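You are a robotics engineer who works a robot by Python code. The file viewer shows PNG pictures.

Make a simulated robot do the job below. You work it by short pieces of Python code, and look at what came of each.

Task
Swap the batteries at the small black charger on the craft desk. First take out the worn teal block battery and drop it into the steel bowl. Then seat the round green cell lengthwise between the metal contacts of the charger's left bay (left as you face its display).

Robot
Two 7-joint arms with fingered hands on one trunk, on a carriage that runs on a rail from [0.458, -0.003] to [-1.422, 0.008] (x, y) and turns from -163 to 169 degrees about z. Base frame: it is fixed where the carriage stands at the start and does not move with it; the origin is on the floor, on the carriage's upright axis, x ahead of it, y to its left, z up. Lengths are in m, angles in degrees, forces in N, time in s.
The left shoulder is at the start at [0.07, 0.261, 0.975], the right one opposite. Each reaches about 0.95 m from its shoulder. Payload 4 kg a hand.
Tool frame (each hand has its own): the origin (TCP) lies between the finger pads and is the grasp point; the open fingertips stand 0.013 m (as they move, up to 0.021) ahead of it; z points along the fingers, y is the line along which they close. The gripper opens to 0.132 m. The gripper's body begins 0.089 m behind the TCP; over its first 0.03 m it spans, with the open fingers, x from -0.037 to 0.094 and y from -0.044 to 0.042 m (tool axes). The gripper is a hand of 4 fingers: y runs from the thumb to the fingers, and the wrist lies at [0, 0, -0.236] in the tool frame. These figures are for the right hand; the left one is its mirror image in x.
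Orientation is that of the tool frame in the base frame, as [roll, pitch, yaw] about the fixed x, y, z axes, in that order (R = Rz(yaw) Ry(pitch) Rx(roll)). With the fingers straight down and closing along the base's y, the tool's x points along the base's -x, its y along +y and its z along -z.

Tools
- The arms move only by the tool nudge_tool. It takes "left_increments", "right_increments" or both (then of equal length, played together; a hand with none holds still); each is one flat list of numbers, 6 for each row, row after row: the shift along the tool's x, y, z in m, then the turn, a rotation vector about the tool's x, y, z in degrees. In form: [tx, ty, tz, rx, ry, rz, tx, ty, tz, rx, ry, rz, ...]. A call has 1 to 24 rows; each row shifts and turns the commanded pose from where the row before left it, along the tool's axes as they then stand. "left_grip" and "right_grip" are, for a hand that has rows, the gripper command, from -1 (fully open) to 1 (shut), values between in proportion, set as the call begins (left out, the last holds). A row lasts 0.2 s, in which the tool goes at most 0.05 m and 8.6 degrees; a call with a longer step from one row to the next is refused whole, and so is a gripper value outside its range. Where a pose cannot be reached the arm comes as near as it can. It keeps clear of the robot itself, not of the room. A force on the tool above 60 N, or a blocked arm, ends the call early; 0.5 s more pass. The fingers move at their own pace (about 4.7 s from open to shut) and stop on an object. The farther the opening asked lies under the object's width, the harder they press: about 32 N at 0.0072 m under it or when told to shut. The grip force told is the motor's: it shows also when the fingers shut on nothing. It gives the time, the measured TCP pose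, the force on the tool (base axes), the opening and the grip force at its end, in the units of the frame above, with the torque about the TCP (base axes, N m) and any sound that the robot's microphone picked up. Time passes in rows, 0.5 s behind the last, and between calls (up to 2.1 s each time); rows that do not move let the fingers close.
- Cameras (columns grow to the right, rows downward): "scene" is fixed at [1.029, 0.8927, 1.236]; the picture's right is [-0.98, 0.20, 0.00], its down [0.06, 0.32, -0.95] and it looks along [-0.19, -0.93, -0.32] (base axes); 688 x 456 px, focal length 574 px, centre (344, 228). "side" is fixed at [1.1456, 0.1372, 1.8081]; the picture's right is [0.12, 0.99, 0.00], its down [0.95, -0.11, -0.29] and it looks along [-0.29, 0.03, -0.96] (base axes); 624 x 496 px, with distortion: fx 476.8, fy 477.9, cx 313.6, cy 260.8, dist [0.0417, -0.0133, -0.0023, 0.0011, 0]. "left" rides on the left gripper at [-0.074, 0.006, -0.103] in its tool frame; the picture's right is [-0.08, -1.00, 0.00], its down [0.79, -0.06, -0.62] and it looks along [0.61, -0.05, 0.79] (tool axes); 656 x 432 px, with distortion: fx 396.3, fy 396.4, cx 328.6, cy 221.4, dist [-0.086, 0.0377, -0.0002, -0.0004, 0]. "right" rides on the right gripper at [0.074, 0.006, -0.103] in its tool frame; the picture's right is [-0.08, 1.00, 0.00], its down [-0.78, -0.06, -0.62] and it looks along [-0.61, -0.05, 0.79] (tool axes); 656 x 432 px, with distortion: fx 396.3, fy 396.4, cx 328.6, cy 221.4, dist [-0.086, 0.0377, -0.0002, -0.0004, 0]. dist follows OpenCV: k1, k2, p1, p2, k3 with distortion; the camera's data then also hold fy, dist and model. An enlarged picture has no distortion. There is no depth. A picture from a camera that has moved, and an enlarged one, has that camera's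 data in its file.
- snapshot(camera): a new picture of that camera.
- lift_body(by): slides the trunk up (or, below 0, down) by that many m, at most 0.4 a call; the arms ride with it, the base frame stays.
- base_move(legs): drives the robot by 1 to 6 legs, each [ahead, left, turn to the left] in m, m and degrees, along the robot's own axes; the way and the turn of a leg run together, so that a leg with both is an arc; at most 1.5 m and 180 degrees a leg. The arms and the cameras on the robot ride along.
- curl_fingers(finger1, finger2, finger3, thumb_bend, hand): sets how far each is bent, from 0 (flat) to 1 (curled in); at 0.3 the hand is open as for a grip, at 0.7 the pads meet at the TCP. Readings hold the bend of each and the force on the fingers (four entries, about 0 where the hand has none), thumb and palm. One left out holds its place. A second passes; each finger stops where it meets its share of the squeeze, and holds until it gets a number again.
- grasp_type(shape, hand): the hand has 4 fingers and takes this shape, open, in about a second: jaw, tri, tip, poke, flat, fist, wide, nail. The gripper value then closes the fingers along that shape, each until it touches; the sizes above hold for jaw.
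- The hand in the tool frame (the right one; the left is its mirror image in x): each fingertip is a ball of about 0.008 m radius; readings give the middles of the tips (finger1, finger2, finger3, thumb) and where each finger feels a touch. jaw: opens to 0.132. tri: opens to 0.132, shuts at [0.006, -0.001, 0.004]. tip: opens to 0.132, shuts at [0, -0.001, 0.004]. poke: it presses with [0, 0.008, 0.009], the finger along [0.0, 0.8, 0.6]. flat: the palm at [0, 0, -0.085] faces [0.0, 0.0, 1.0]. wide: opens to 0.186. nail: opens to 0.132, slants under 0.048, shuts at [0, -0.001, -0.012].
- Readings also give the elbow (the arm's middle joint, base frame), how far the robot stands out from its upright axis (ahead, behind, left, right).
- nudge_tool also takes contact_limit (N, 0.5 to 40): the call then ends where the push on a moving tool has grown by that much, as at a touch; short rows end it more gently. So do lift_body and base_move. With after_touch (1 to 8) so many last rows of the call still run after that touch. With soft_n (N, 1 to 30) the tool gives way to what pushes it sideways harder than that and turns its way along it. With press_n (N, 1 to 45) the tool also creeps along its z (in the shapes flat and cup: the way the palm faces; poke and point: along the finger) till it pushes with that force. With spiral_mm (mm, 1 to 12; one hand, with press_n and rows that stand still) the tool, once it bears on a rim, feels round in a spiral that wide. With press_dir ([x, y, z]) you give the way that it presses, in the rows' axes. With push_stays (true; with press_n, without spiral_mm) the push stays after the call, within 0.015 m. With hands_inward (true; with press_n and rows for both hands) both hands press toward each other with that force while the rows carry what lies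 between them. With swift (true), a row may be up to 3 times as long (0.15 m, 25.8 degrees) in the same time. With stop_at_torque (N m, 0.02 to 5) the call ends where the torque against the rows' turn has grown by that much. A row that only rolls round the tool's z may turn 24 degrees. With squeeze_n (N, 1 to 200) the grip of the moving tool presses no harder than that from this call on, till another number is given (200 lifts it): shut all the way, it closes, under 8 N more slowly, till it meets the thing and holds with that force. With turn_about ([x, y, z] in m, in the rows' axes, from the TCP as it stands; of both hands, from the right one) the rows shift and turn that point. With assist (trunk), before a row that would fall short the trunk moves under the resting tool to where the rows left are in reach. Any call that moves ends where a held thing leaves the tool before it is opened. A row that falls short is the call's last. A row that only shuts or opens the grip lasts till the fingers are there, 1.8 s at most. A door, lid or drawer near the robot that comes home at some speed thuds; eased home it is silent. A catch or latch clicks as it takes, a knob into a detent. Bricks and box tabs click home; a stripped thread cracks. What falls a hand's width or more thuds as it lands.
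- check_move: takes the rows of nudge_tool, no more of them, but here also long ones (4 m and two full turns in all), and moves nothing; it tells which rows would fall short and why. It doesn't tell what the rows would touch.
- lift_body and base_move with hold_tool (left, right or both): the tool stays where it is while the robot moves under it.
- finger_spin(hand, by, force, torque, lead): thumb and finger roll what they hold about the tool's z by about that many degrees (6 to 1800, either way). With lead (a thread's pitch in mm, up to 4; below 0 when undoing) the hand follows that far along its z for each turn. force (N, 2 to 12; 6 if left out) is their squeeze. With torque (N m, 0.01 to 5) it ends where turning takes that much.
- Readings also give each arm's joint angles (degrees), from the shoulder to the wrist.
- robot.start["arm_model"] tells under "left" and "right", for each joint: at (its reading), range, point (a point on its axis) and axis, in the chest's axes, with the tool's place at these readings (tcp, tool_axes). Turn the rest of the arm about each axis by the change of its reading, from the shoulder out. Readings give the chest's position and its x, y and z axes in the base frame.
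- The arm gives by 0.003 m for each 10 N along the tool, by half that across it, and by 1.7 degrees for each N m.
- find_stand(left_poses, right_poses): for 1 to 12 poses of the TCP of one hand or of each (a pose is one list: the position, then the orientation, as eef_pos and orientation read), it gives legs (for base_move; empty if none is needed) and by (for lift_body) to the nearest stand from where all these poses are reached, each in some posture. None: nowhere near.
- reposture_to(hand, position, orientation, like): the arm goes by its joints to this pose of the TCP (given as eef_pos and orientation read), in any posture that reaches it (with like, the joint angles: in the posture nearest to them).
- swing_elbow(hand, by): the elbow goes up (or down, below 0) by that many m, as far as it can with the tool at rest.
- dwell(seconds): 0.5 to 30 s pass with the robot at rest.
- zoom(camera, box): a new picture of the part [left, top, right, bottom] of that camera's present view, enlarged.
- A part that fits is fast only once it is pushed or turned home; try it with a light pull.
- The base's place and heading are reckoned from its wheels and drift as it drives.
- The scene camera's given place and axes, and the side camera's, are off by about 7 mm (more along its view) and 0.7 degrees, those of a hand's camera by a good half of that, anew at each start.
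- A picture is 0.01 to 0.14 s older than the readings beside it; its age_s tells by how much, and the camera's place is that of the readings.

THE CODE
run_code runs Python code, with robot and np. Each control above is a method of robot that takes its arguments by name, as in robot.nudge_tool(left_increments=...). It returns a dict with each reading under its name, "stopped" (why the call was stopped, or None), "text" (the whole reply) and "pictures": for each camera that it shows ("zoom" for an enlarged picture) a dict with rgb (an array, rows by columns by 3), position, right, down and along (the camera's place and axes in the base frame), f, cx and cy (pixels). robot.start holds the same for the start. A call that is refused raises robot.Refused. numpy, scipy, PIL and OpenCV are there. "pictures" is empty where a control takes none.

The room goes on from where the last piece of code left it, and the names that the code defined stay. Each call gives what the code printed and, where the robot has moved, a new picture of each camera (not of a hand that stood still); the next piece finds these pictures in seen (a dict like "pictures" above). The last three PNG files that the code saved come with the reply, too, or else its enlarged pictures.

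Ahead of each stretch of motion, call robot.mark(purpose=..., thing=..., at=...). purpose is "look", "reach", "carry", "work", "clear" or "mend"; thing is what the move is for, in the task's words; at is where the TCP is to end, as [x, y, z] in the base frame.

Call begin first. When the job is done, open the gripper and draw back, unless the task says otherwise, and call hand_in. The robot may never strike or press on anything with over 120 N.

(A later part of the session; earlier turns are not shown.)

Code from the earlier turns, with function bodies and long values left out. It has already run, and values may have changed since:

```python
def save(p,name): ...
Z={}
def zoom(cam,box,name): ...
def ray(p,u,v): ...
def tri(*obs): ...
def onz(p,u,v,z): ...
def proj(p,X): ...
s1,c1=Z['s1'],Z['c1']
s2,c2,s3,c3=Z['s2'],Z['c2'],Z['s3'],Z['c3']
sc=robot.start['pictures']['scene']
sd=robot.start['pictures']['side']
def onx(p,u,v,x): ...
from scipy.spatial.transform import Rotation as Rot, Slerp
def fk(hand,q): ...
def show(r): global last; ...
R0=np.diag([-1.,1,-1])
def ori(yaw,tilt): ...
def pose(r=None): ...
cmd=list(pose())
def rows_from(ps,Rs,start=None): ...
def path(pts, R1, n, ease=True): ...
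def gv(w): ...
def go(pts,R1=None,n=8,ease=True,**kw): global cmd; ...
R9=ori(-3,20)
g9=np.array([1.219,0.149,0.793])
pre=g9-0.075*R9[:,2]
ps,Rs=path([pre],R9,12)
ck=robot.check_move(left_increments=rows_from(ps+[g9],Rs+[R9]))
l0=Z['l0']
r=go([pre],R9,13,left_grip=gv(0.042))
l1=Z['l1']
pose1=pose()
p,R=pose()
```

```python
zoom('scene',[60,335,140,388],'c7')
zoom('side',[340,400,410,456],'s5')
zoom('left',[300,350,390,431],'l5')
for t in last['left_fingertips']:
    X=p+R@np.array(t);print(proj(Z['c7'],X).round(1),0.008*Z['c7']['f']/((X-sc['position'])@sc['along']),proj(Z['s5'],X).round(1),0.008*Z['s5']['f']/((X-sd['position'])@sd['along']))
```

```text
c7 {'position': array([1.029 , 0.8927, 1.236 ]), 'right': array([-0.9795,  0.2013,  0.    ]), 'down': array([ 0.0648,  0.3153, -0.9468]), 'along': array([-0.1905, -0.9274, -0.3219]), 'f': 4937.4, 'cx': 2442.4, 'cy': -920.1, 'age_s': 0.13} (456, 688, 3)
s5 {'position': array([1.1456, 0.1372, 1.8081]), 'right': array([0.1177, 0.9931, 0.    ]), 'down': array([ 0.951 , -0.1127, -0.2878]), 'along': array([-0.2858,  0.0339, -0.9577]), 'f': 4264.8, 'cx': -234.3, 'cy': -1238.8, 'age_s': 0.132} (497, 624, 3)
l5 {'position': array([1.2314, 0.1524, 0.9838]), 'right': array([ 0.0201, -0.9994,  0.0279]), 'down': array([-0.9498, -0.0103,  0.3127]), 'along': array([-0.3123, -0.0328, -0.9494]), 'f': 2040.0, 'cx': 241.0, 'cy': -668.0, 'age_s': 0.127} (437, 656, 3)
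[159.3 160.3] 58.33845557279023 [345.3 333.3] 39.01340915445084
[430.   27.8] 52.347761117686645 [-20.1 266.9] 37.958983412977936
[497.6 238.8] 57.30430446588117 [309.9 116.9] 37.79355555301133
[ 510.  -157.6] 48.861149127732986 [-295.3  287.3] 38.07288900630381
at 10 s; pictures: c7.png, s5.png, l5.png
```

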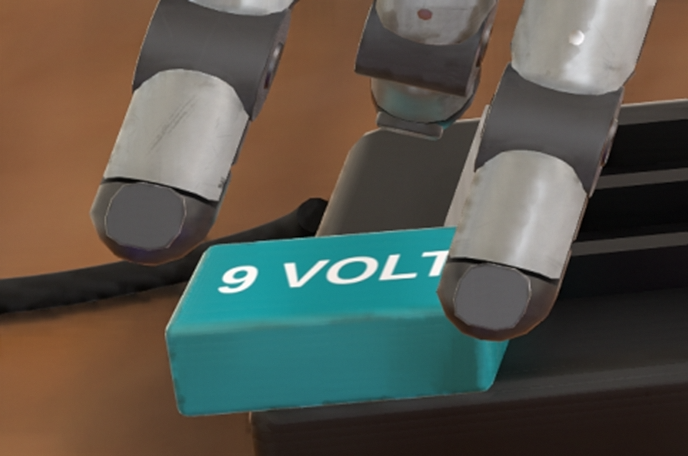

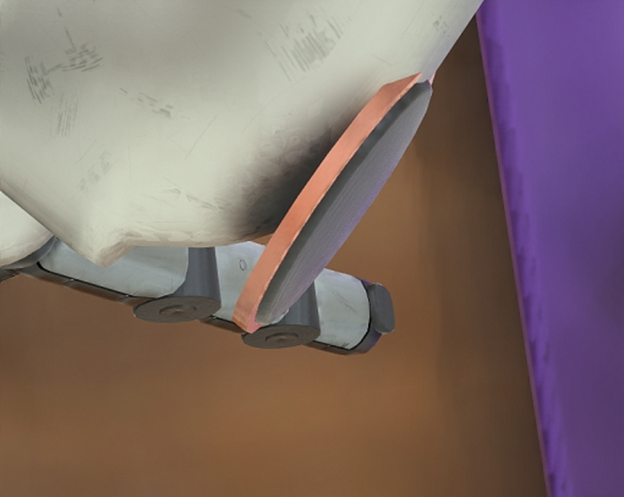

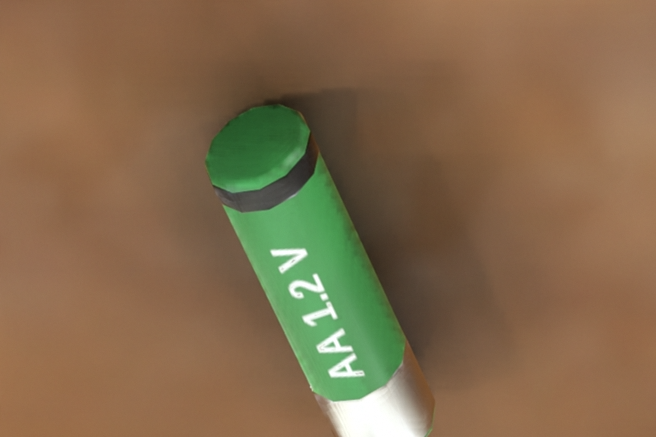

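```python
from scipy.optimize import least_squares
l2,l3,l4,l5,c7,s5=[Z[k] for k in('l2','l3','l4','l5','c7','s5')]
def corr(p,x):
    A=np.array([p['right'],p['down'],p['along']]).T
    B=A@Rot.from_rotvec(x[3:6]).as_matrix();q=dict(p)
    q.update(position=p['position']+A@x[:3],right=B[:,0],down=B[:,1],along=B[:,2]);return q
def tipX(ps,t): return ps[0]+ps[1]@np.array(t)
f1,f2,f3,th=[tipX(pose1,t) for t in([-0.023,0.1005,-0.0098],[0,0.0286,0.0047],[0.023,0.1003,-0.0094],[0,-0.0302,0.0035])]
# (camera index, picture, point name or known X, u, v, sigma in m)
OBS=[(0,c7,f1,155,203,.001),(0,c7,f3,497,281,.001),(0,c7,f2,423,76,.001),(1,s5,f1,350,317,.0012),(2,l3,f2,91,202,.0008),(2,l3,th,533,241,.0008),
(1,s1,'Ff-',202,162,.0004),(0,c1,'Ff-',483,99,.0004),
(1,s1,'Ff+',329,148,.0004),(0,c1,'Ff+',466,184,.0004),(2,l2,'Ff+',178,394,.0003),
(1,s1,'Fi+',330,160,.0004),(0,c1,'Fi+',451,185,.0004),(2,l2,'Fi+',178,373,.0003),
(1,s1,'Ro-',219,349,.0004),(0,c1,'Ro-',247,121,.0004),(2,l2,'Ro-',470,52,.0003),
(1,s1,'Ri-',218,337,.0004),(0,c1,'Ri-',262,120,.0004),(2,l2,'Ri-',467,77,.0003),
(1,s1,'9v',388,365.5,.0005),(0,c1,'9v',158,224,.001),(2,l4,'9v',322,232,.0006),
(1,s2,'c-',373,380,.0005),(0,c2,'c-',148,310,.0005),(2,l0,'c-',260,101,.0005),(2,l5,'c-',258,147,.0004),
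(1,s2,'c+',239,135,.0006),(0,c2,'c+',518,185,.001),(2,l0,'c+',402,338,.0007)]
def bundle(OBS):
    names=sorted({o[2] for o in OBS if isinstance(o[2],str)})
    X0=[tri(*[(o[1],o[3],o[4]) for o in OBS if isinstance(o[2],str) and o[2]==n])[0] for n in names]
    sig=np.array(([.007,.007,.012]+[np.radians(.7)]*3)*2+[.004,.004,.006]+[np.radians(.4)]*3)
    def res(x):
        out=list(x[:18]/sig)
        for c,p,n,u,v,s in OBS:
            X=x[18+3*names.index(n):][:3] if isinstance(n,str) else n
            q=corr(p,x[6*c:6*c+6]);d=(X-q['position'])@q['along']
            out+=list((proj(q,X)-[u,v])*d/q['f']/s)
        return np.array(out)
    S=least_squares(res,np.r_[np.zeros(18),np.ravel(X0)],x_scale=0.001)
    print('cams',(S.x[:18].reshape(3,6)*[1000,1000,1000,57.3,57.3,57.3]).round(2));print('res',S.fun[18:].round(1))
    C=np.sqrt(np.diag(np.linalg.inv(S.jac.T@S.jac)))
    P={n:S.x[18+3*i:21+3*i] for i,n in enumerate(names)}
    for i,n in enumerate(names):print(n,P[n].round(4),(C[18+3*i:21+3*i]*1000).round(1))
    return S.x[:18].reshape(3,6),P
CX,PT=bundle(OBS)
q=corr(l4,CX[2]);c=[onz(q,*uv,PT['9v'][2]-0.001) for uv in[(235,42),(426,57),(395,410),(218,398)]];print(c,np.mean(c,0))
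q=corr(l2,CX[2]);zt=PT['Fi+'][2]
for uv in [(192,125),(213,125),(307,125),(332,125),(180,365),(199,365),(289,367),(310,367),(200,70)]:print(uv,onz(q,*uv,zt-0.002))
q=corr(c1,CX[0])
def ony(p,u,v,y):
    o,d=ray(p,u,v);return (o+d*(y-o[1])/d[1]).round(4)
print('contact foot',ony(q,469,221,PT['Ff+'][1]),'wall top',ony(q,451,196,PT['Ff+'][1]))
```

```text
cams [[-1.29  1.42 -3.42  0.63  0.16  0.07]
 [-0.99 -0.    2.48 -0.29  0.05  0.15]
 [-0.32  2.46  8.56 -0.22  0.3   0.11]]
res [ 0.1  0.5  0.1  0.1 -0.  -0.1 -0.2 -0.3 -0.7  0.5  0.7 -0.5  0.1  0.3
  0.3 -0.  -0.1 -0.3  0.  -0.2 -0.1 -0.3  0.3 -0.5 -0.6  0.2  0.4  0.2
 -0.   0.1  0.   0.  -0.   0.  -0.1 -0.1  0.2 -0.2 -0.2 -0.3 -0.1  0.5
 -0.1  0.1 -0.2  0.7  0.1  0.   0.  -0.1  0.4  0.1 -0.2 -0.1 -0.   0.2
  0.1  0.  -0.   0.2]
9v [1.2199 0.1469 0.8061] [0.6 0.7 1.5]
Ff+ [1.144  0.1351 0.8019] [0.7 0.7 1.2]
Ff- [1.1435 0.089  0.8022] [0.8 0.9 1.4]
Fi+ [1.1481 0.1352 0.802 ] [0.7 0.7 1.2]
Ri- [1.2032 0.0882 0.8021] [0.6 0.8 1.4]
Ro- [1.2073 0.0882 0.8021] [0.6 0.9 1.4]
c+ [1.0052 0.1216 0.7675] [1.5 1.3 2.3]
c- [1.0496 0.1399 0.7673] [1.2 1.  1.7]
[array([1.2445, 0.1589, 0.8051]), array([1.2432, 0.1331, 0.8051]), array([1.195 , 0.1354, 0.8051]), array([1.1964, 0.1616, 0.8051])] [1.219775 0.14725  0.8051  ]
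(192, 125) [1.1939 0.1343 0.8   ]
(213, 125) [1.1939 0.1307 0.8   ]
(307, 125) [1.1942 0.1144 0.8   ]
(332, 125) [1.1942 0.11   0.8   ]
(180, 365) [1.1488 0.1348 0.8   ]
(199, 365) [1.1489 0.1312 0.8   ]
(289, 367) [1.1485 0.1143 0.8   ]
(310, 367) [1.1486 0.1103 0.8   ]
(200, 70) [1.2033 0.1333 0.8   ]
contact foot [1.1443 0.1351 0.7905] wall top [1.1482 0.1351 0.7987]
at 10 s; pictures: none, as the robot has not moved
```

```python
MID=np.array([0,-0.0005,0.004])
g9=np.array([1.2215,0.1471,0.8003])-R9@MID
robot.mark(purpose='reach',thing='worn teal block battery',at=[float(x) for x in g9])
cmd=list(pose())
r=go([g9+[-0.003,0,0.03],g9],R9,7,contact_limit=4)
zoom('left',[200,70,470,290],'l6')
zoom('scene',[60,325,200,420],'c8')
```

```text
stopped None
time_s 12.9
left_eef_pos [1.2221, 0.149, 0.8068]
left_orientation [-179.8, 20.1, 177.0]
left_wrist_force [0.0, 0.2, 0.3]
left_wrist_torque [0.01, -0.02, -0.02]
left_finger_gap 0.0421
left_gripper_force 0.0
left_finger forces [0.0, 0.0, 0.0, 0.0, 0.0, 0.1]
left_fingertips [[-0.0225, 0.1011, -0.0104], [0.0007, 0.0284, 0.0045], [0.023, 0.1018, -0.0115], [0.0001, -0.0297, 0.0031]]
left_joint angles [90.1, 42.5, -107.0, 64.6, -95.4, 58.7, -50.8]
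left_elbow [0.9086, 0.3662, 1.1257]
robot x, y, heading [0.4254, -0.0026, -15.5]
chest position [0.4214, -0.0025, 1.135]
["left joints allow a turn about the tool's z of: [120.0, -220.0]"]
l6 {'position': array([1.2575, 0.1523, 0.9302]), 'right': array([ 0.0184, -0.9994,  0.0272]), 'down': array([-0.9502, -0.009 ,  0.3118]), 'along': array([-0.3114, -0.0316, -0.9497]), 'f': 773.1, 'cx': 314.7, 'cy': 301.7, 'age_s': 0.117} (437, 656, 3)
c8 {'position': array([1.029 , 0.8927, 1.236 ]), 'right': array([-0.9795,  0.2013,  0.    ]), 'down': array([ 0.0648,  0.3153, -0.9468]), 'along': array([-0.1905, -0.9274, -0.3219]), 'f': 2755.7, 'cx': 1371.2, 'cy': -465.6, 'age_s': 0.12} (456, 688, 3)
at 13 s; pictures: scene, left, side, l6.png, c8.png
```

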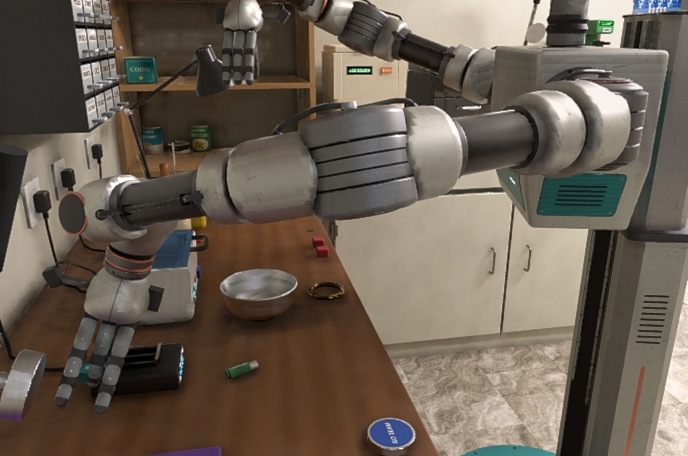

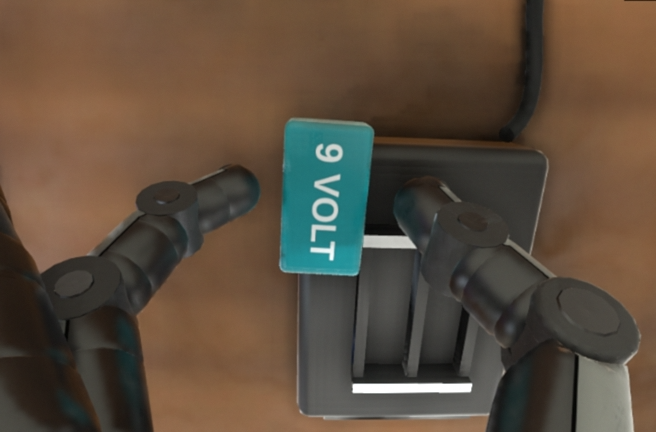

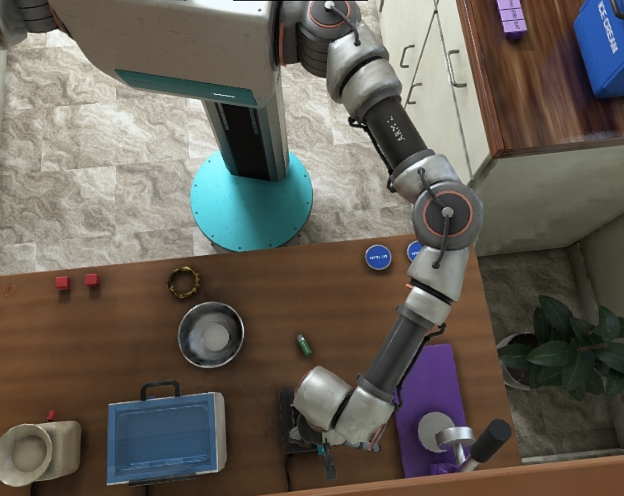

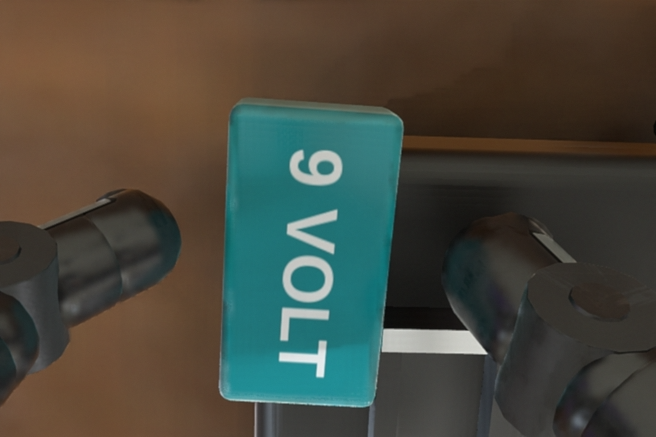

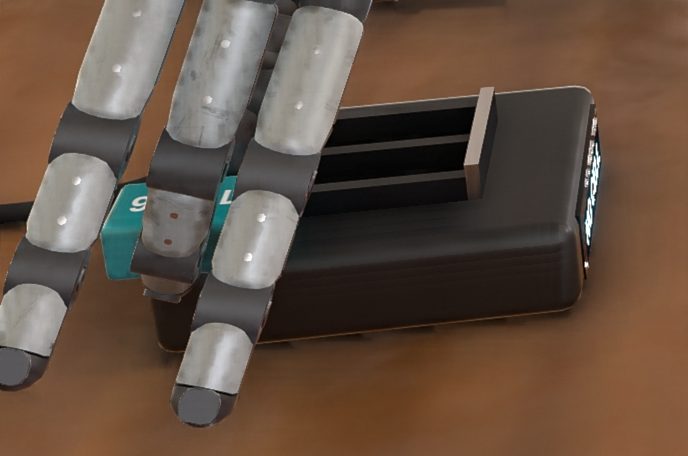

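```python
l6=Z['l6']
zoom('left',[330,220,490,400],'l7')
q=corr(l6,CX[2])
C9=[np.array(x) for x in c]
def shift(q,pairs):
    f=lambda d:np.concatenate([proj(q,X-d)-uv for X,uv in pairs])
    S=least_squares(f,np.zeros(3),x_scale=.001);return S.x.round(4),S.fun.round(1)
print(shift(q,list(zip(C9,[(229,102),(404,116),(376,409),(218,400)]))))
```

```text
l7 {'position': array([1.2575, 0.1523, 0.9302]), 'right': array([ 0.0184, -0.9994,  0.0272]), 'down': array([-0.9502, -0.009 ,  0.3118]), 'along': array([-0.3114, -0.0316, -0.9497]), 'f': 935.8, 'cx': 130.1, 'cy': 3.1, 'age_s': 0.117} (437, 656, 3)
(array([ 0.0003, -0.0019, -0.0006]), array([ 0.7,  0.8,  0.2, -1.3, -1.1, -0.3,  0.1,  0.8]))
at 13 s; pictures: l7.png
```

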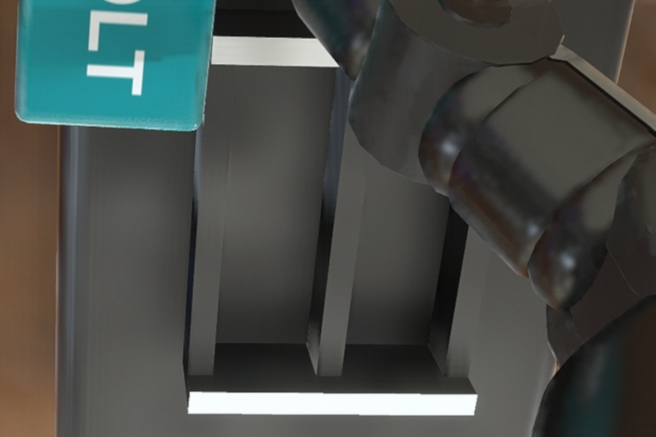

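```python
cmd=list(pose())
t=cmd[0]+[-0.002,0,-0.003]
robot.mark(purpose='reach',thing='worn teal block battery',at=[float(x) for x in t])
rows=rows_from([t],[cmd[1]])+[0]*6*5
r=robot.nudge_tool(left_increments=rows,left_grip=1,squeeze_n=10);show(r);cmd[0]=t
zoom('left',[200,70,470,290],'l8')
```

```text
stopped None
time_s 14.6
left_eef_pos [1.2205, 0.1492, 0.8061]
left_orientation [-179.7, 20.1, 177.2]
left_wrist_force [0.1, -1.2, 3.6]
left_wrist_torque [-0.13, -0.03, 0.02]
left_finger_gap 0.023
left_gripper_force 10.0
left_finger forces [0.0, 3.1, 0.0, 0.1, 8.1, 0.1]
left_fingertips [[-0.0229, 0.0988, -0.0095], [-0.0005, 0.0191, 0.0051], [0.0232, 0.1017, -0.0112], [-0.0004, -0.0207, 0.0047]]
left_joint angles [90.0, 42.8, -106.9, 65.1, -95.5, 58.3, -50.5]
left_elbow [0.9063, 0.3723, 1.1224]
robot x, y, heading [0.4253, -0.0026, -15.5]
chest position [0.421, -0.0028, 1.135]
["left joints allow a turn about the tool's z of: [120.0, -220.0]"]
l8 {'position': array([1.2551, 0.1532, 0.9286]), 'right': array([ 0.0208, -0.9992,  0.0338]), 'down': array([-0.951 , -0.0093,  0.3092]), 'along': array([-0.3087, -0.0385, -0.9504]), 'f': 773.1, 'cx': 314.7, 'cy': 301.7, 'age_s': 0.114} (437, 656, 3)
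at 15 s; pictures: scene, left, side, l8.png
```

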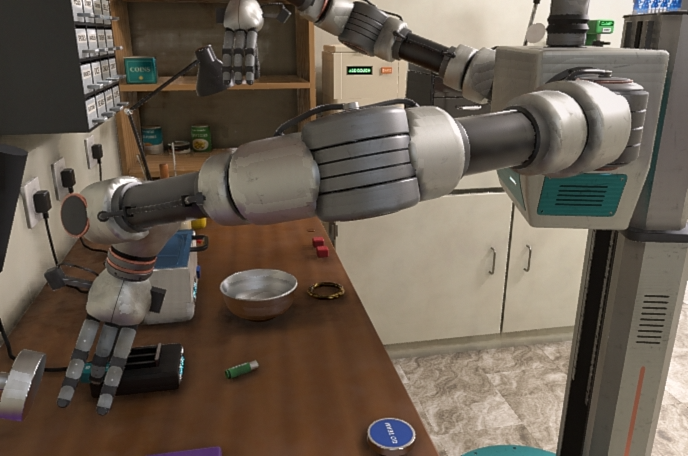

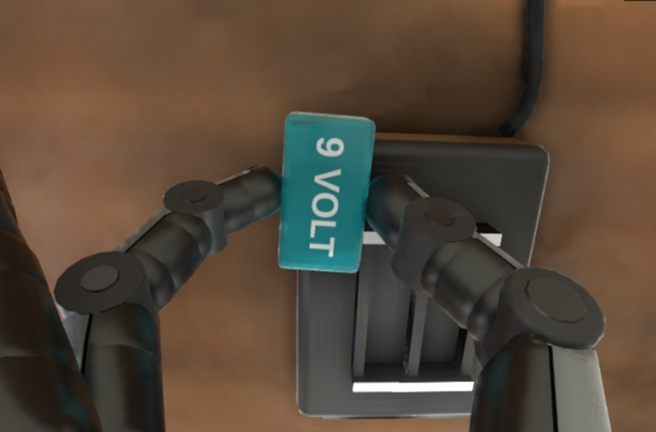

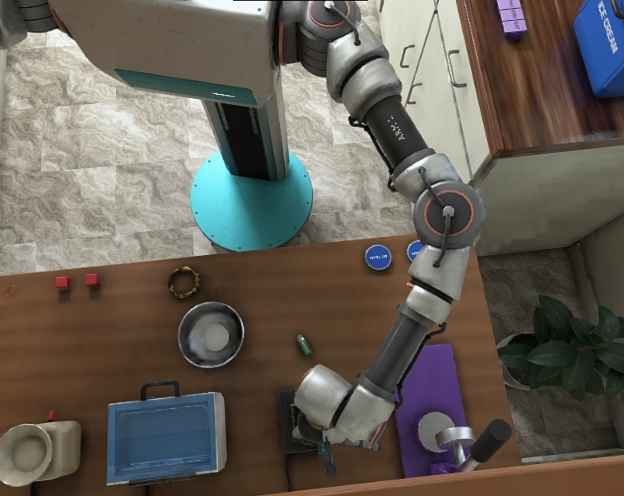

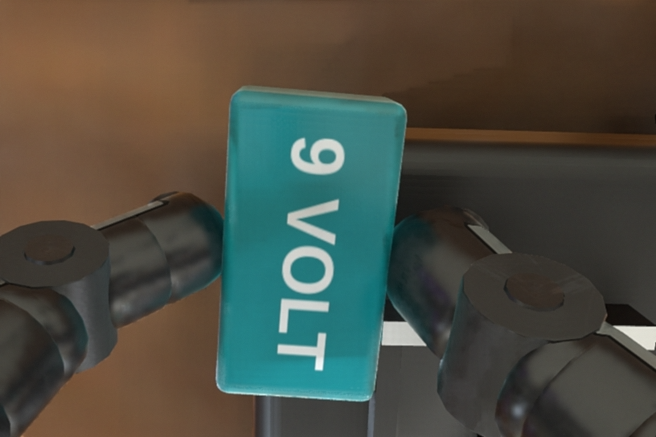

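```python
print(last['text'])
B=tri((corr(s3,CX[1]),318,261),(corr(c3,CX[0]),309,168));print(B)
B=B[0]
tb=np.array([B[0]-0.001,B[1],B[2]+0.035])
robot.mark(purpose='carry',thing='worn teal block battery',at=[float(B[0]),float(B[1]),float(B[2]-0.008)])
p0=cmd[0].copy()
ps=[p0+[0,0,z] for z in(0.004,0.010,0.020)];Rs=[cmd[1]]*3
st=list(cmd);cmd=[ps[-1],cmd[1]]
pb,Rb=path([ps[-1]+[0,0,0.08],[1.06,0.15,0.90],tb+[0,0.02,0.05],tb],cmd[1],16)
r=robot.nudge_tool(left_increments=rows_from(ps+pb,Rs+Rb,st));show(r)
cmd=list(pose()) if r['stopped'] else [pb[-1],Rb[-1]]
print(cmd[0])
zoom('scene',[180,215,340,330],'c9')
```

```text
time_s: 14.6
left_eef_pos: [1.2205, 0.1492, 0.8061]
left_orientation: [-179.7, 20.1, 177.2]
left_wrist_force: [0.1, -1.2, 3.6]
left_mean force: [0.75, -1.5, 3.91]
left_wrist_torque: [-0.13, -0.03, 0.02]
left_finger_gap: 0.023
left_gripper_force: 10.0
left_shape: tip
left_bend: [0.03, 0.63, 0.02, 0.63]
left_finger forces: [0.0, 3.1, 0.0, 0.1, 8.1, 0.1]
left_fingertips: [[-0.0229, 0.0988, -0.0095], [-0.0005, 0.0191, 0.0051], [0.0232, 0.1017, -0.0112], [-0.0004, -0.0207, 0.0047]]
left_touch: [-, [0.0002, 0.0126, 0.0053], -, [0.0043, -0.0192, 0.01]]
left_joint angles: [90.0, 42.8, -106.9, 65.1, -95.5, 58.3, -50.5]
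left_elbow: [0.9063, 0.3723, 1.1224]
right_eef_pos: [0.9809, -0.3715, 1.16]
right_orientation: [179.9, 0.0, 164.2]
right_wrist_force: [-0.7, -0.9, -0.3]
right_mean force: [-0.1, 0.04, 0.07]
right_wrist_torque: [-0.03, 0.0, 0.02]
right_finger_gap: 0.1319
right_gripper_force: 0.1
right_shape: jaw
right_bend: [0.3, 0.3, 0.3, 0.3]
right_finger forces: [0.0, 0.0, 0.0, 0.1, 0.1, 0.1]
right_fingertips: [[0.023, 0.0734, 0.0049], [-0.0006, 0.0743, 0.0045], [-0.0226, 0.0737, 0.005], [0.0004, -0.0748, 0.004]]
right_joint angles: [108.8, 24.1, -78.9, 53.0, -87.0, 115.2, 121.3]
right_elbow: [0.7063, -0.4854, 1.2528]
left joints allow a turn about the tool's z of: [120.0, -220.0]
trunk travel left (down, up): [-0.611, 0.329]
robot x, y, heading: [0.4253, -0.0026, -15.5]
stands out: [0.776, 2.011, 0.566, 0.67]
chest position: [0.421, -0.0028, 1.135]
chest axes: [[0.9616, -0.2745, 0.0003], [0.2745, 0.9616, 0.0003], [-0.0004, -0.0002, 1.0]]
(array([ 0.9877, -0.0569,  0.8211]), [0.0003, 0.0003])
stopped stopped in row 14 (left hand): the held thing left the tool; the commanded pose is now the measured one
time_s 17.7
left_eef_pos [1.0182, 0.0108, 0.8886]
left_orientation [179.8, 20.1, 177.0]
left_wrist_force [0.1, -0.3, -0.1]
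left_wrist_torque [0.05, 0.02, 0.01]
left_finger_gap 0.0091
left_gripper_force 0.0
left_finger forces [0.0, 0.0, 0.1, 0.0, 0.0, 0.0]
left_fingertips [[-0.0234, 0.1007, -0.0113], [0.0006, 0.0101, 0.005], [0.023, 0.1006, -0.0112], [-0.0007, -0.0133, 0.0021]]
left_joint angles [102.8, 36.9, -107.3, 104.0, -102.6, 75.0, -7.5]
left_elbow [0.9152, 0.3348, 1.1923]
robot x, y, heading [0.4254, -0.0025, -15.5]
chest position [0.4208, -0.0024, 1.1321]
["left joints allow a turn about the tool's z of: [160.0, -180.0]", 'heard: thud', 'stopped in row 14 (left hand): the held thing left the tool; the commanded pose is now the measured one']
[1.0182 0.0108 0.8886]
c9 {'position': array([1.029 , 0.8927, 1.236 ]), 'right': array([-0.9795,  0.2013,  0.    ]), 'down': array([ 0.0648,  0.3153, -0.9468]), 'along': array([-0.1905, -0.9274, -0.3219]), 'f': 2276.5, 'cx': 677.1, 'cy': 51.5, 'age_s': 0.104} (456, 688, 3)
at 18 s; pictures: scene, left, side, c9.png
```

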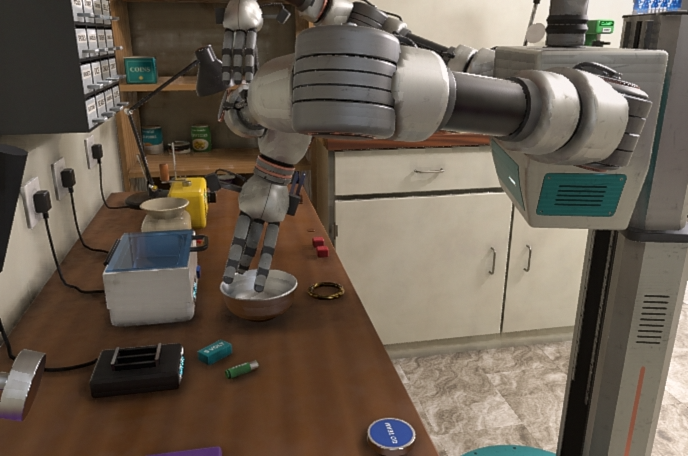

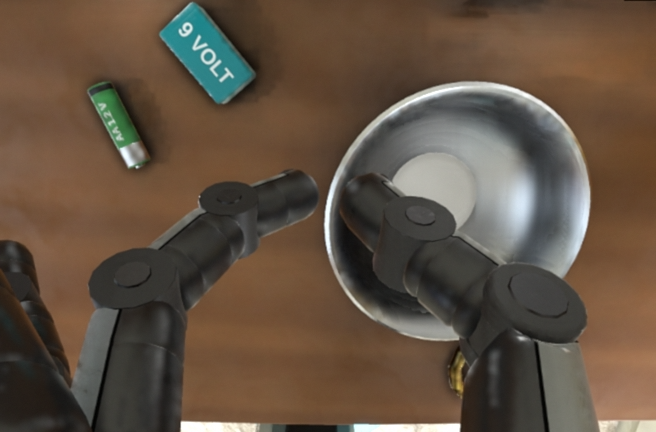

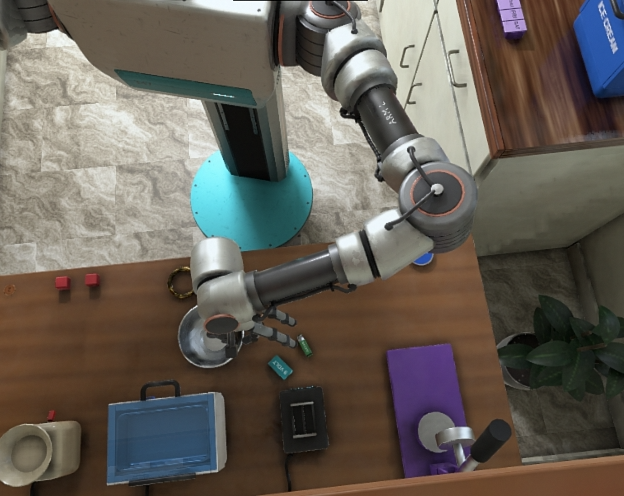

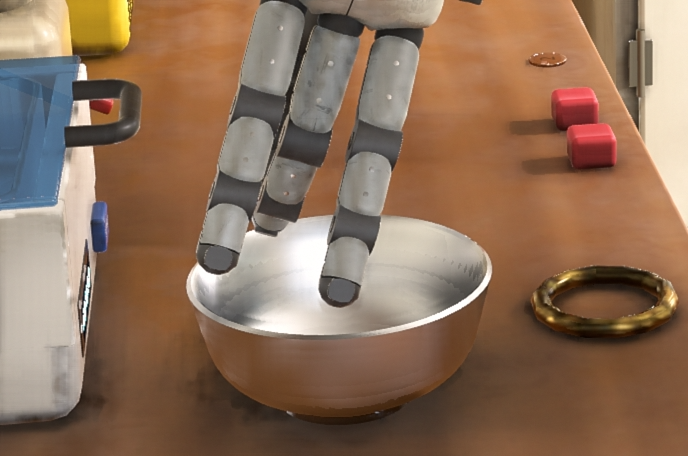

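```python
zoom('side',[255,320,335,400],'s6')
zoom('left',[60,0,300,180],'l9')
zoom('scene',[170,325,280,398],'c10')
pose2=pose()
```

```text
s6 {'position': array([1.1456, 0.1372, 1.8081]), 'right': array([0.1177, 0.9931, 0.    ]), 'down': array([ 0.951 , -0.1127, -0.2878]), 'along': array([-0.2858,  0.0339, -0.9577]), 'f': 2972.1, 'cx': 427.9, 'cy': -368.2, 'age_s': 0.107} (497, 624, 3)
l9 {'position': array([1.0541, 0.0163, 1.0117]), 'right': array([ 0.0207, -0.9994,  0.0249]), 'down': array([-0.9511, -0.012 ,  0.3086]), 'along': array([-0.3082, -0.0301, -0.9509]), 'f': 910.9, 'cx': 683.9, 'cy': 532.5, 'age_s': 0.101} (437, 656, 3)
c10 {'position': array([1.029 , 0.8927, 1.236 ]), 'right': array([-0.9795,  0.2013,  0.    ]), 'down': array([ 0.0648,  0.3153, -0.9468]), 'along': array([-0.1905, -0.9274, -0.3219]), 'f': 3586.2, 'cx': 1087.3, 'cy': -605.9, 'age_s': 0.104} (456, 688, 3)
at 18 s; pictures: s6.png, l9.png, c10.png
```

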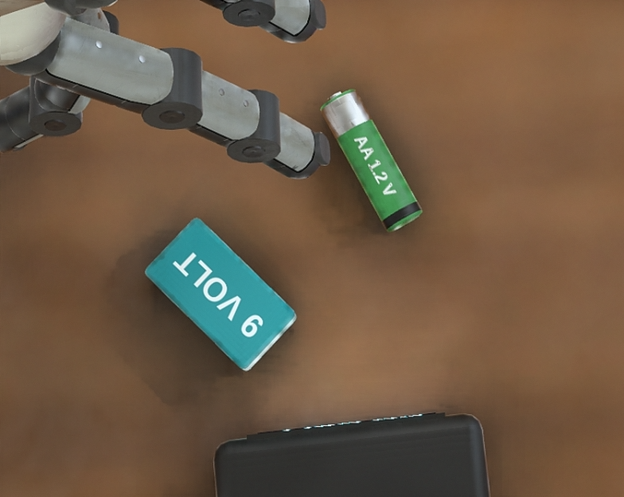

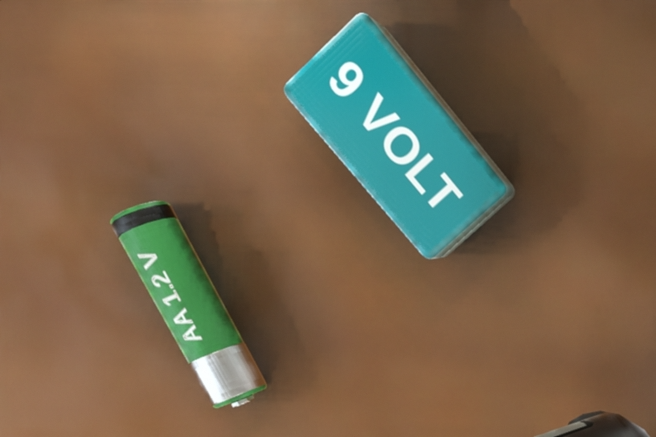

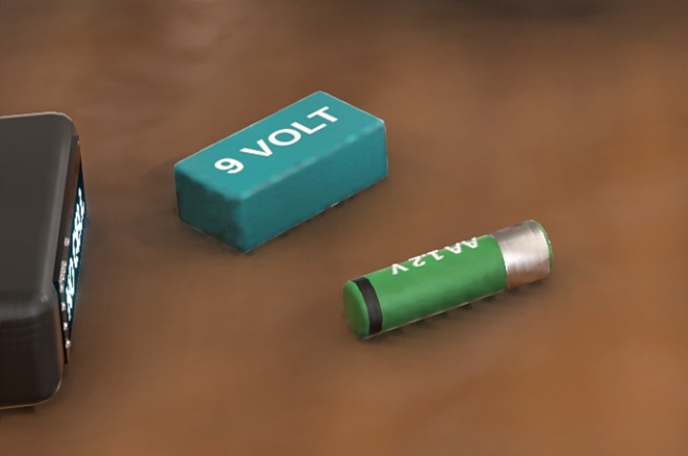

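```python
s6,l9,c10=corr(Z['s6'],CX[1]),corr(Z['l9'],CX[2]),corr(Z['c10'],CX[0])
K=[]
for a,b,cc in [((196,216),(428,261),(386,121)),((143,272),(511,188),(320,90)),((246,373),(362,10),(173,164)),((298,317),(282,89),(242,201))]:
    X=tri((s6,*a),(l9,*b),(c10,*cc));print(X,tri((s6,*a),(c10,*cc))[0],onz(l9,*b,0.776));K.append(X[0])
K=np.array(K);c9v=K.mean(0);d=(K[2]+K[3]-K[0]-K[1])/2;y9=np.degrees(np.arctan2(d[1],d[0]));print(c9v,y9,np.linalg.norm(d))
print(tri((s6,405,221),(l9,139,212),(c10,357,309)),tri((s6,338,99),(l9,241,396),(c10,539,248)))
Rn=ori(y9,0)
for n in('c-','c+'):print(n,Rn.T@(PT[n]-c9v))
for X in ([1.113,0.067,0.79],[1.113,0.11,0.79],[1.09,-0.05,0.87],B):print(X,(Rn.T@(np.array(X)-c9v)).round(3))
print('box corner',tri((corr(sd,CX[1]),222,392),(corr(sc,CX[0]),188,268)))
```

```text
(array([1.0408, 0.0697, 0.7774]), [0.0007, 0.001, 0.0004]) [1.0403 0.0693 0.7771] [1.0417 0.0703 0.776 ]
(array([1.0573, 0.0497, 0.7772]), [0.0006, 0.0011, 0.0005]) [1.0567 0.0496 0.777 ] [1.0584 0.05   0.776 ]
(array([1.0936, 0.0808, 0.7775]), [0.0004, 0.0005, 0.0009]) [1.0933 0.0808 0.7774] [1.0944 0.0812 0.776 ]
(array([1.0772, 0.1002, 0.7764]), [0.0006, 0.0009, 0.0015]) [1.0767 0.1001 0.7762] [1.0781 0.1004 0.776 ]
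[1.067225 0.0751   0.777125] 40.27519811195484 0.04764540901283144
(array([1.0501, 0.1402, 0.7678]), [0.0006, 0.0013, 0.0008]) (array([1.006 , 0.122 , 0.7676]), [0.0008, 0.0011, 0.0003])
c- [-0.028426    0.06079079  0.00982033]
c+ [0.01727395 0.0755735  0.0096515 ]
[1.113, 0.067, 0.79] [-0.03  -0.036 -0.013]
[1.113, 0.11, 0.79] [-0.057 -0.003 -0.013]
[1.09, -0.05, 0.87] [ 0.063 -0.11  -0.093]
[ 0.9877 -0.0569  0.8211] [ 0.146 -0.049 -0.044]
box corner (array([ 1.1053, -0.033 ,  0.872 ]), [0.0006, 0.0006])
at 18 s; pictures: none, as the robot has not moved
```

```python
gm=np.array([c9v[0],c9v[1],0.7765])-Rn@np.array([0,-0.0005,0])
robot.mark(purpose='mend',thing='worn teal block battery',at=[float(x) for x in gm])
r=robot.grasp_type(shape='jaw',hand='left');show(r)
cmd=list(pose())
r=go([[1.045,0.075,0.87],gm+[0,0,0.028]],Rn,15,left_grip=gv(0.040))
print(cmd[0])
zoom('left',[160,30,500,260],'l10')
zoom('scene',[150,300,290,393],'c11')
q=corr(Z['l10'],CX[2]);print([proj(q,X).round() for X in K])
```

```text
stopped None
time_s 18.7
left_eef_pos [1.0182, 0.011, 0.8886]
left_orientation [-179.9, 20.0, 177.0]
left_wrist_force [0.2, 0.2, 0.0]
left_wrist_torque [-0.01, -0.03, -0.01]
left_finger_gap 0.1318
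left_gripper_force 0.1
left_finger forces [0.0, 0.0, 0.1, 0.0, 0.0, 0.0]
left_fingertips [[-0.0233, 0.0749, 0.0036], [0.0002, 0.0718, 0.0055], [0.0228, 0.0754, 0.0041], [0.0001, -0.069, 0.007]]
left_joint angles [102.7, 36.9, -107.2, 103.9, -102.5, 74.9, -7.7]
left_elbow [0.9151, 0.3345, 1.1958]
robot x, y, heading [0.4254, -0.0026, -15.5]
chest position [0.422, -0.0022, 1.1329]
[]
stopped None
time_s 22.1
left_eef_pos [1.0683, 0.0781, 0.805]
left_orientation [179.5, 0.3, -139.4]
left_wrist_force [0.2, 0.3, 0.6]
left_wrist_torque [0.0, 0.04, -0.01]
left_finger_gap 0.0417
left_gripper_force 0.1
left_finger forces [0.0, 0.0, 0.0, 0.0, 0.0, 0.0]
left_fingertips [[-0.0231, 0.0276, 0.0048], [0.0007, 0.0273, 0.0062], [0.0219, 0.0279, 0.0045], [0.0004, -0.03, 0.0031]]
left_joint angles [90.2, 40.5, -105.6, 80.0, -87.2, 75.3, 5.5]
left_elbow [0.912, 0.3541, 1.1294]
robot x, y, heading [0.4253, -0.0026, -15.5]
chest position [0.422, -0.0022, 1.1329]
["left joints allow a turn about the tool's z of: [170.0, -160.0]"]
[1.06690177 0.07548147 0.8045    ]
l10 {'position': array([1.1213, 0.1293, 0.9087]), 'right': array([ 0.7063, -0.7079, -0.0069]), 'down': array([-0.5559, -0.5605,  0.6138]), 'along': array([-0.4383, -0.4297, -0.7894]), 'f': 732.3, 'cx': 324.9, 'cy': 364.7, 'age_s': 0.128} (437, 656, 3)
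c11 {'position': array([1.029 , 0.8927, 1.236 ]), 'right': array([-0.9795,  0.2013,  0.    ]), 'down': array([ 0.0648,  0.3153, -0.9468]), 'along': array([-0.1905, -0.9274, -0.3219]), 'f': 2815.0, 'cx': 952.0, 'cy': -353.0, 'age_s': 0.131} (456, 688, 3)
[array([258., 339.]), array([379., 348.]), array([412., 130.]), array([267., 116.])]
at 22 s; pictures: scene, left, side, l10.png, c11.png
```

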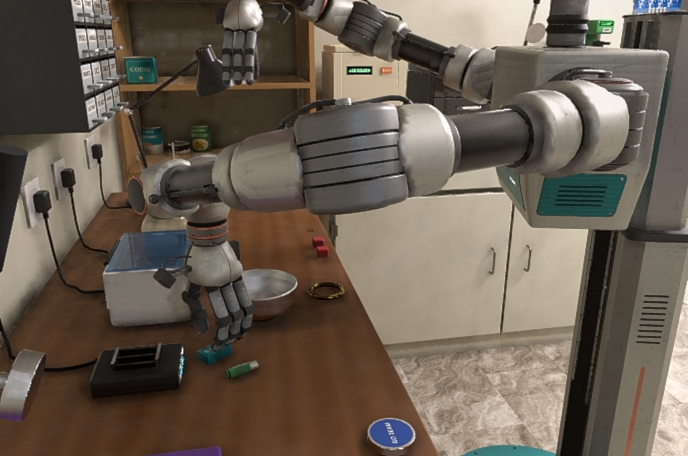

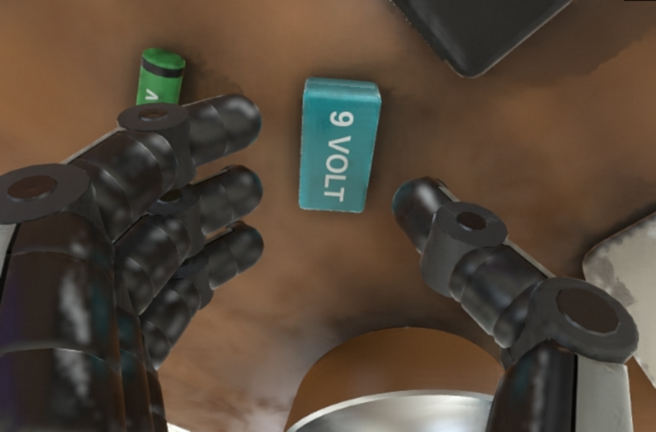

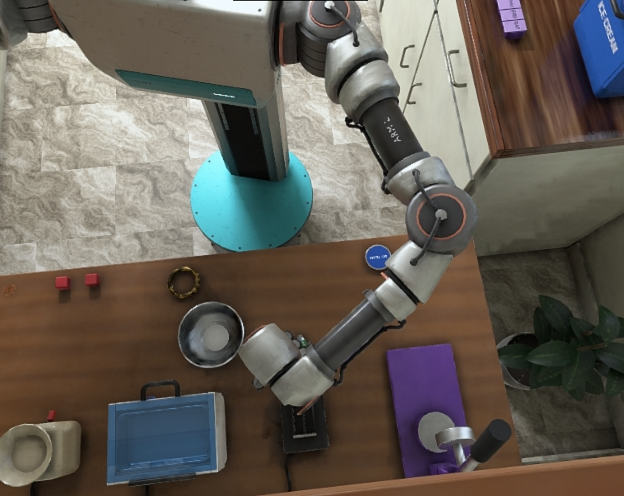

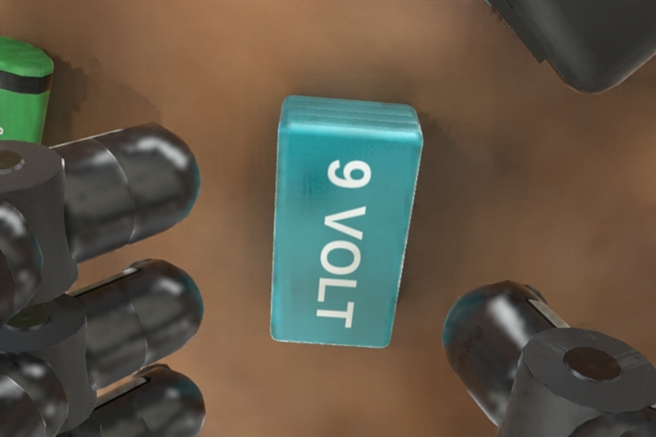

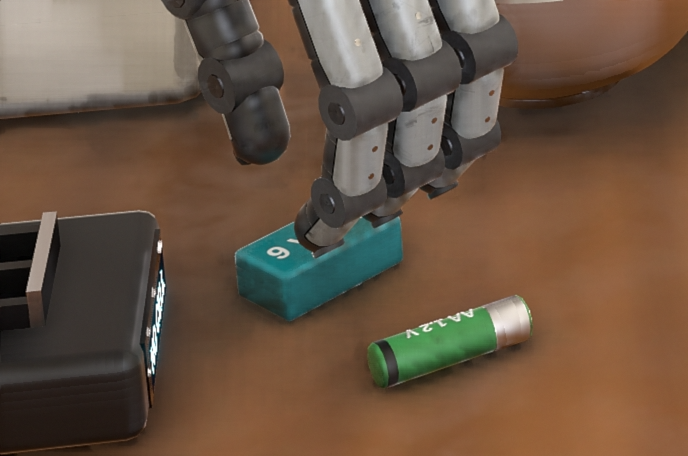

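```python
d,e=shift(q,list(zip(K,[(270,341),(391,348),(424,136),(278,124)])));print(d,e)
p,R=pose();cmd=[p+d,R];print(cmd[0],Rn.T@(gm-cmd[0]))
gm[2]=0.775
r=go([gm+[0,0,0.018],gm],Rn,6,contact_limit=2.5)
zoom('left',[160,60,500,290],'l11')
q=corr(Z['l11'],CX[2]);print([proj(q,X).round() for X in K])
```

```text
[-0.0004  0.0028  0.0017] [-0.5 -0.1 -2.7  1.7 -0.5  0.4  3.1 -1.7]
[1.0679 0.0809 0.8067] [ 0.00426446 -0.00348874  0.0302    ]
stopped stopped in row 6 (left hand): the force on the tool changed by as much as was asked; the commanded pose now lies on the row's line, as far along as the tool got
time_s 24.3
left_eef_pos [1.064, 0.0728, 0.775]
left_orientation [-179.5, -0.3, -140.1]
left_wrist_force [0.8, 0.3, 0.1]
left_wrist_torque [0.0, 0.03, 0.01]
left_finger_gap 0.0415
left_gripper_force 0.2
left_finger forces [0.2, 0.0, 0.1, 0.1, 0.1, 0.0]
left_fingertips [[-0.0231, 0.0276, 0.0048], [0.0007, 0.0273, 0.0062], [0.0219, 0.0279, 0.0045], [0.0004, -0.03, 0.0031]]
left_joint angles [87.9, 39.6, -107.1, 79.3, -88.0, 71.1, 5.4]
left_elbow [0.9149, 0.3483, 1.113]
robot x, y, heading [0.4254, -0.0026, -15.5]
chest position [0.4232, -0.0015, 1.1344]
["left joints allow a turn about the tool's z of: [170.0, -160.0]", "stopped in row 6 (left hand): the force on the tool changed by as much as was asked; the commanded pose now lies on the row's line, as far along as the tool got"]
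l11 {'position': array([1.1188, 0.125 , 0.8778]), 'right': array([ 0.6992, -0.7149,  0.0081]), 'down': array([-0.5642, -0.5448,  0.6204]), 'along': array([-0.4391, -0.4383, -0.7843]), 'f': 735.5, 'cx': 324.9, 'cy': 307.6, 'age_s': 0.109} (437, 656, 3)
[array([233., 359.]), array([379., 366.]), array([419., 112.]), array([233.,  96.])]
at 24 s; pictures: scene, left, side, l11.png
```

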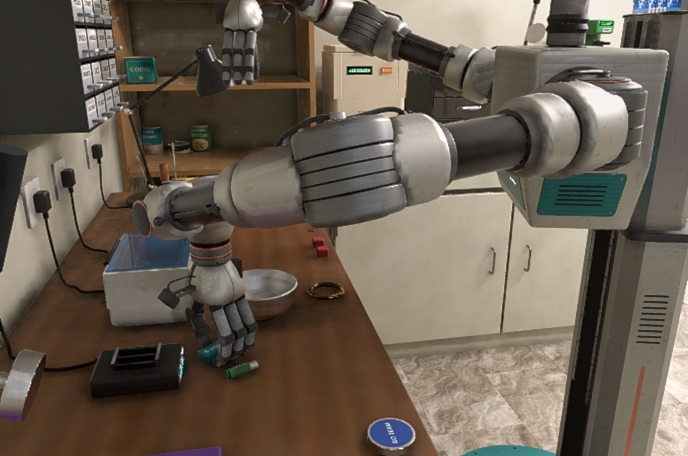

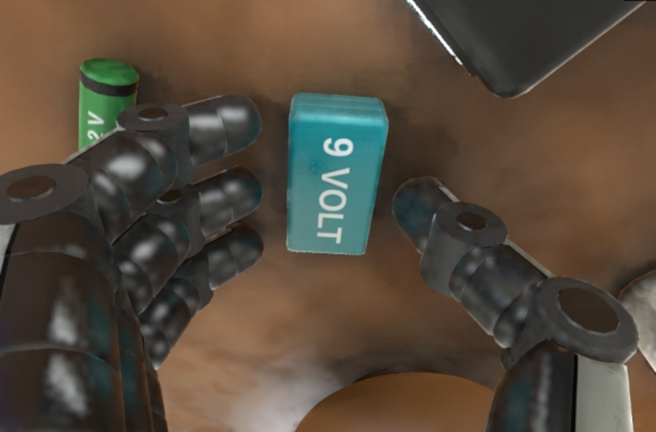

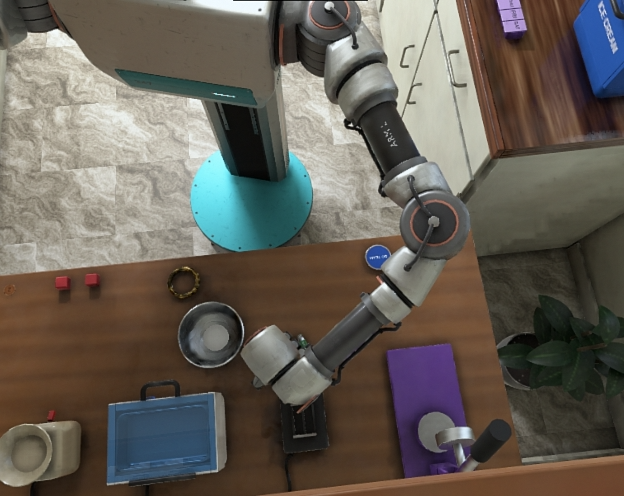

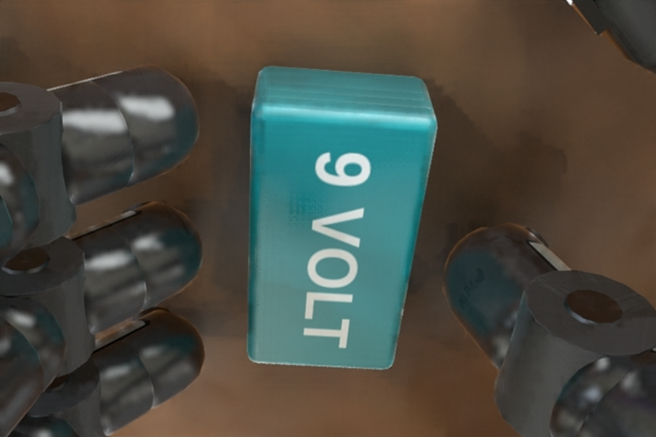

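```python
d,e=shift(q,list(zip(K,[(246,363),(394,370),(439,118),(250,106)])));p,R=pose();print(d,e,p+d,Rn.T@(gm-p-d))
r=robot.nudge_tool(left_increments=[0,0,-0.0006,0,0,0]+[0]*6*6,left_grip=1,squeeze_n=24);show(r)
print(r['left_touch'],r.get('left_mean force'))
zoom('left',[160,60,500,290],'l12')
```

```text
[-0.0011  0.0024 -0.0004] [ 0.8  0.9 -0.7  1.1 -1.8  0.9  1.8 -2.5] [1.0629 0.0752 0.7746] [-0.00323511 -0.00237223 -0.0004    ]
stopped None
time_s 27.2
left_eef_pos [1.0647, 0.0713, 0.7766]
left_orientation [-179.5, -0.3, -140.1]
left_wrist_force [0.6, 0.0, 0.4]
left_wrist_torque [0.0, 0.01, 0.0]
left_finger_gap 0.0197
left_gripper_force 17.5
left_finger forces [6.1, 8.1, 1.3, 0.1, 14.7, 0.0]
left_fingertips [[-0.0225, 0.0176, 0.0043], [-0.0003, 0.0197, 0.0057], [0.0237, 0.0108, 0.0038], [-0.0002, -0.0189, 0.0021]]
left_joint angles [88.0, 39.5, -107.0, 79.2, -87.9, 71.2, 5.4]
left_elbow [0.9117, 0.3513, 1.1144]
robot x, y, heading [0.4254, -0.0026, -15.5]
chest position [0.4232, -0.0015, 1.1344]
["left joints allow a turn about the tool's z of: [170.0, -160.0]"]
[[-0.0228, 0.0121, 0.0052], [-0.0003, 0.0141, 0.0044], [0.016, 0.0124, 0.0027], [-0.0008, -0.0116, 0.0027]] [0.05, 0.14, 0.22]
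l12 {'position': array([1.1196, 0.1248, 0.8786]), 'right': array([ 0.6993, -0.7147,  0.0092]), 'down': array([-0.5647, -0.5447,  0.62  ]), 'along': array([-0.4381, -0.4388, -0.7845]), 'f': 735.5, 'cx': 324.9, 'cy': 307.6, 'age_s': 0.133} (437, 656, 3)
at 27 s; pictures: scene, left, side, l12.png
```

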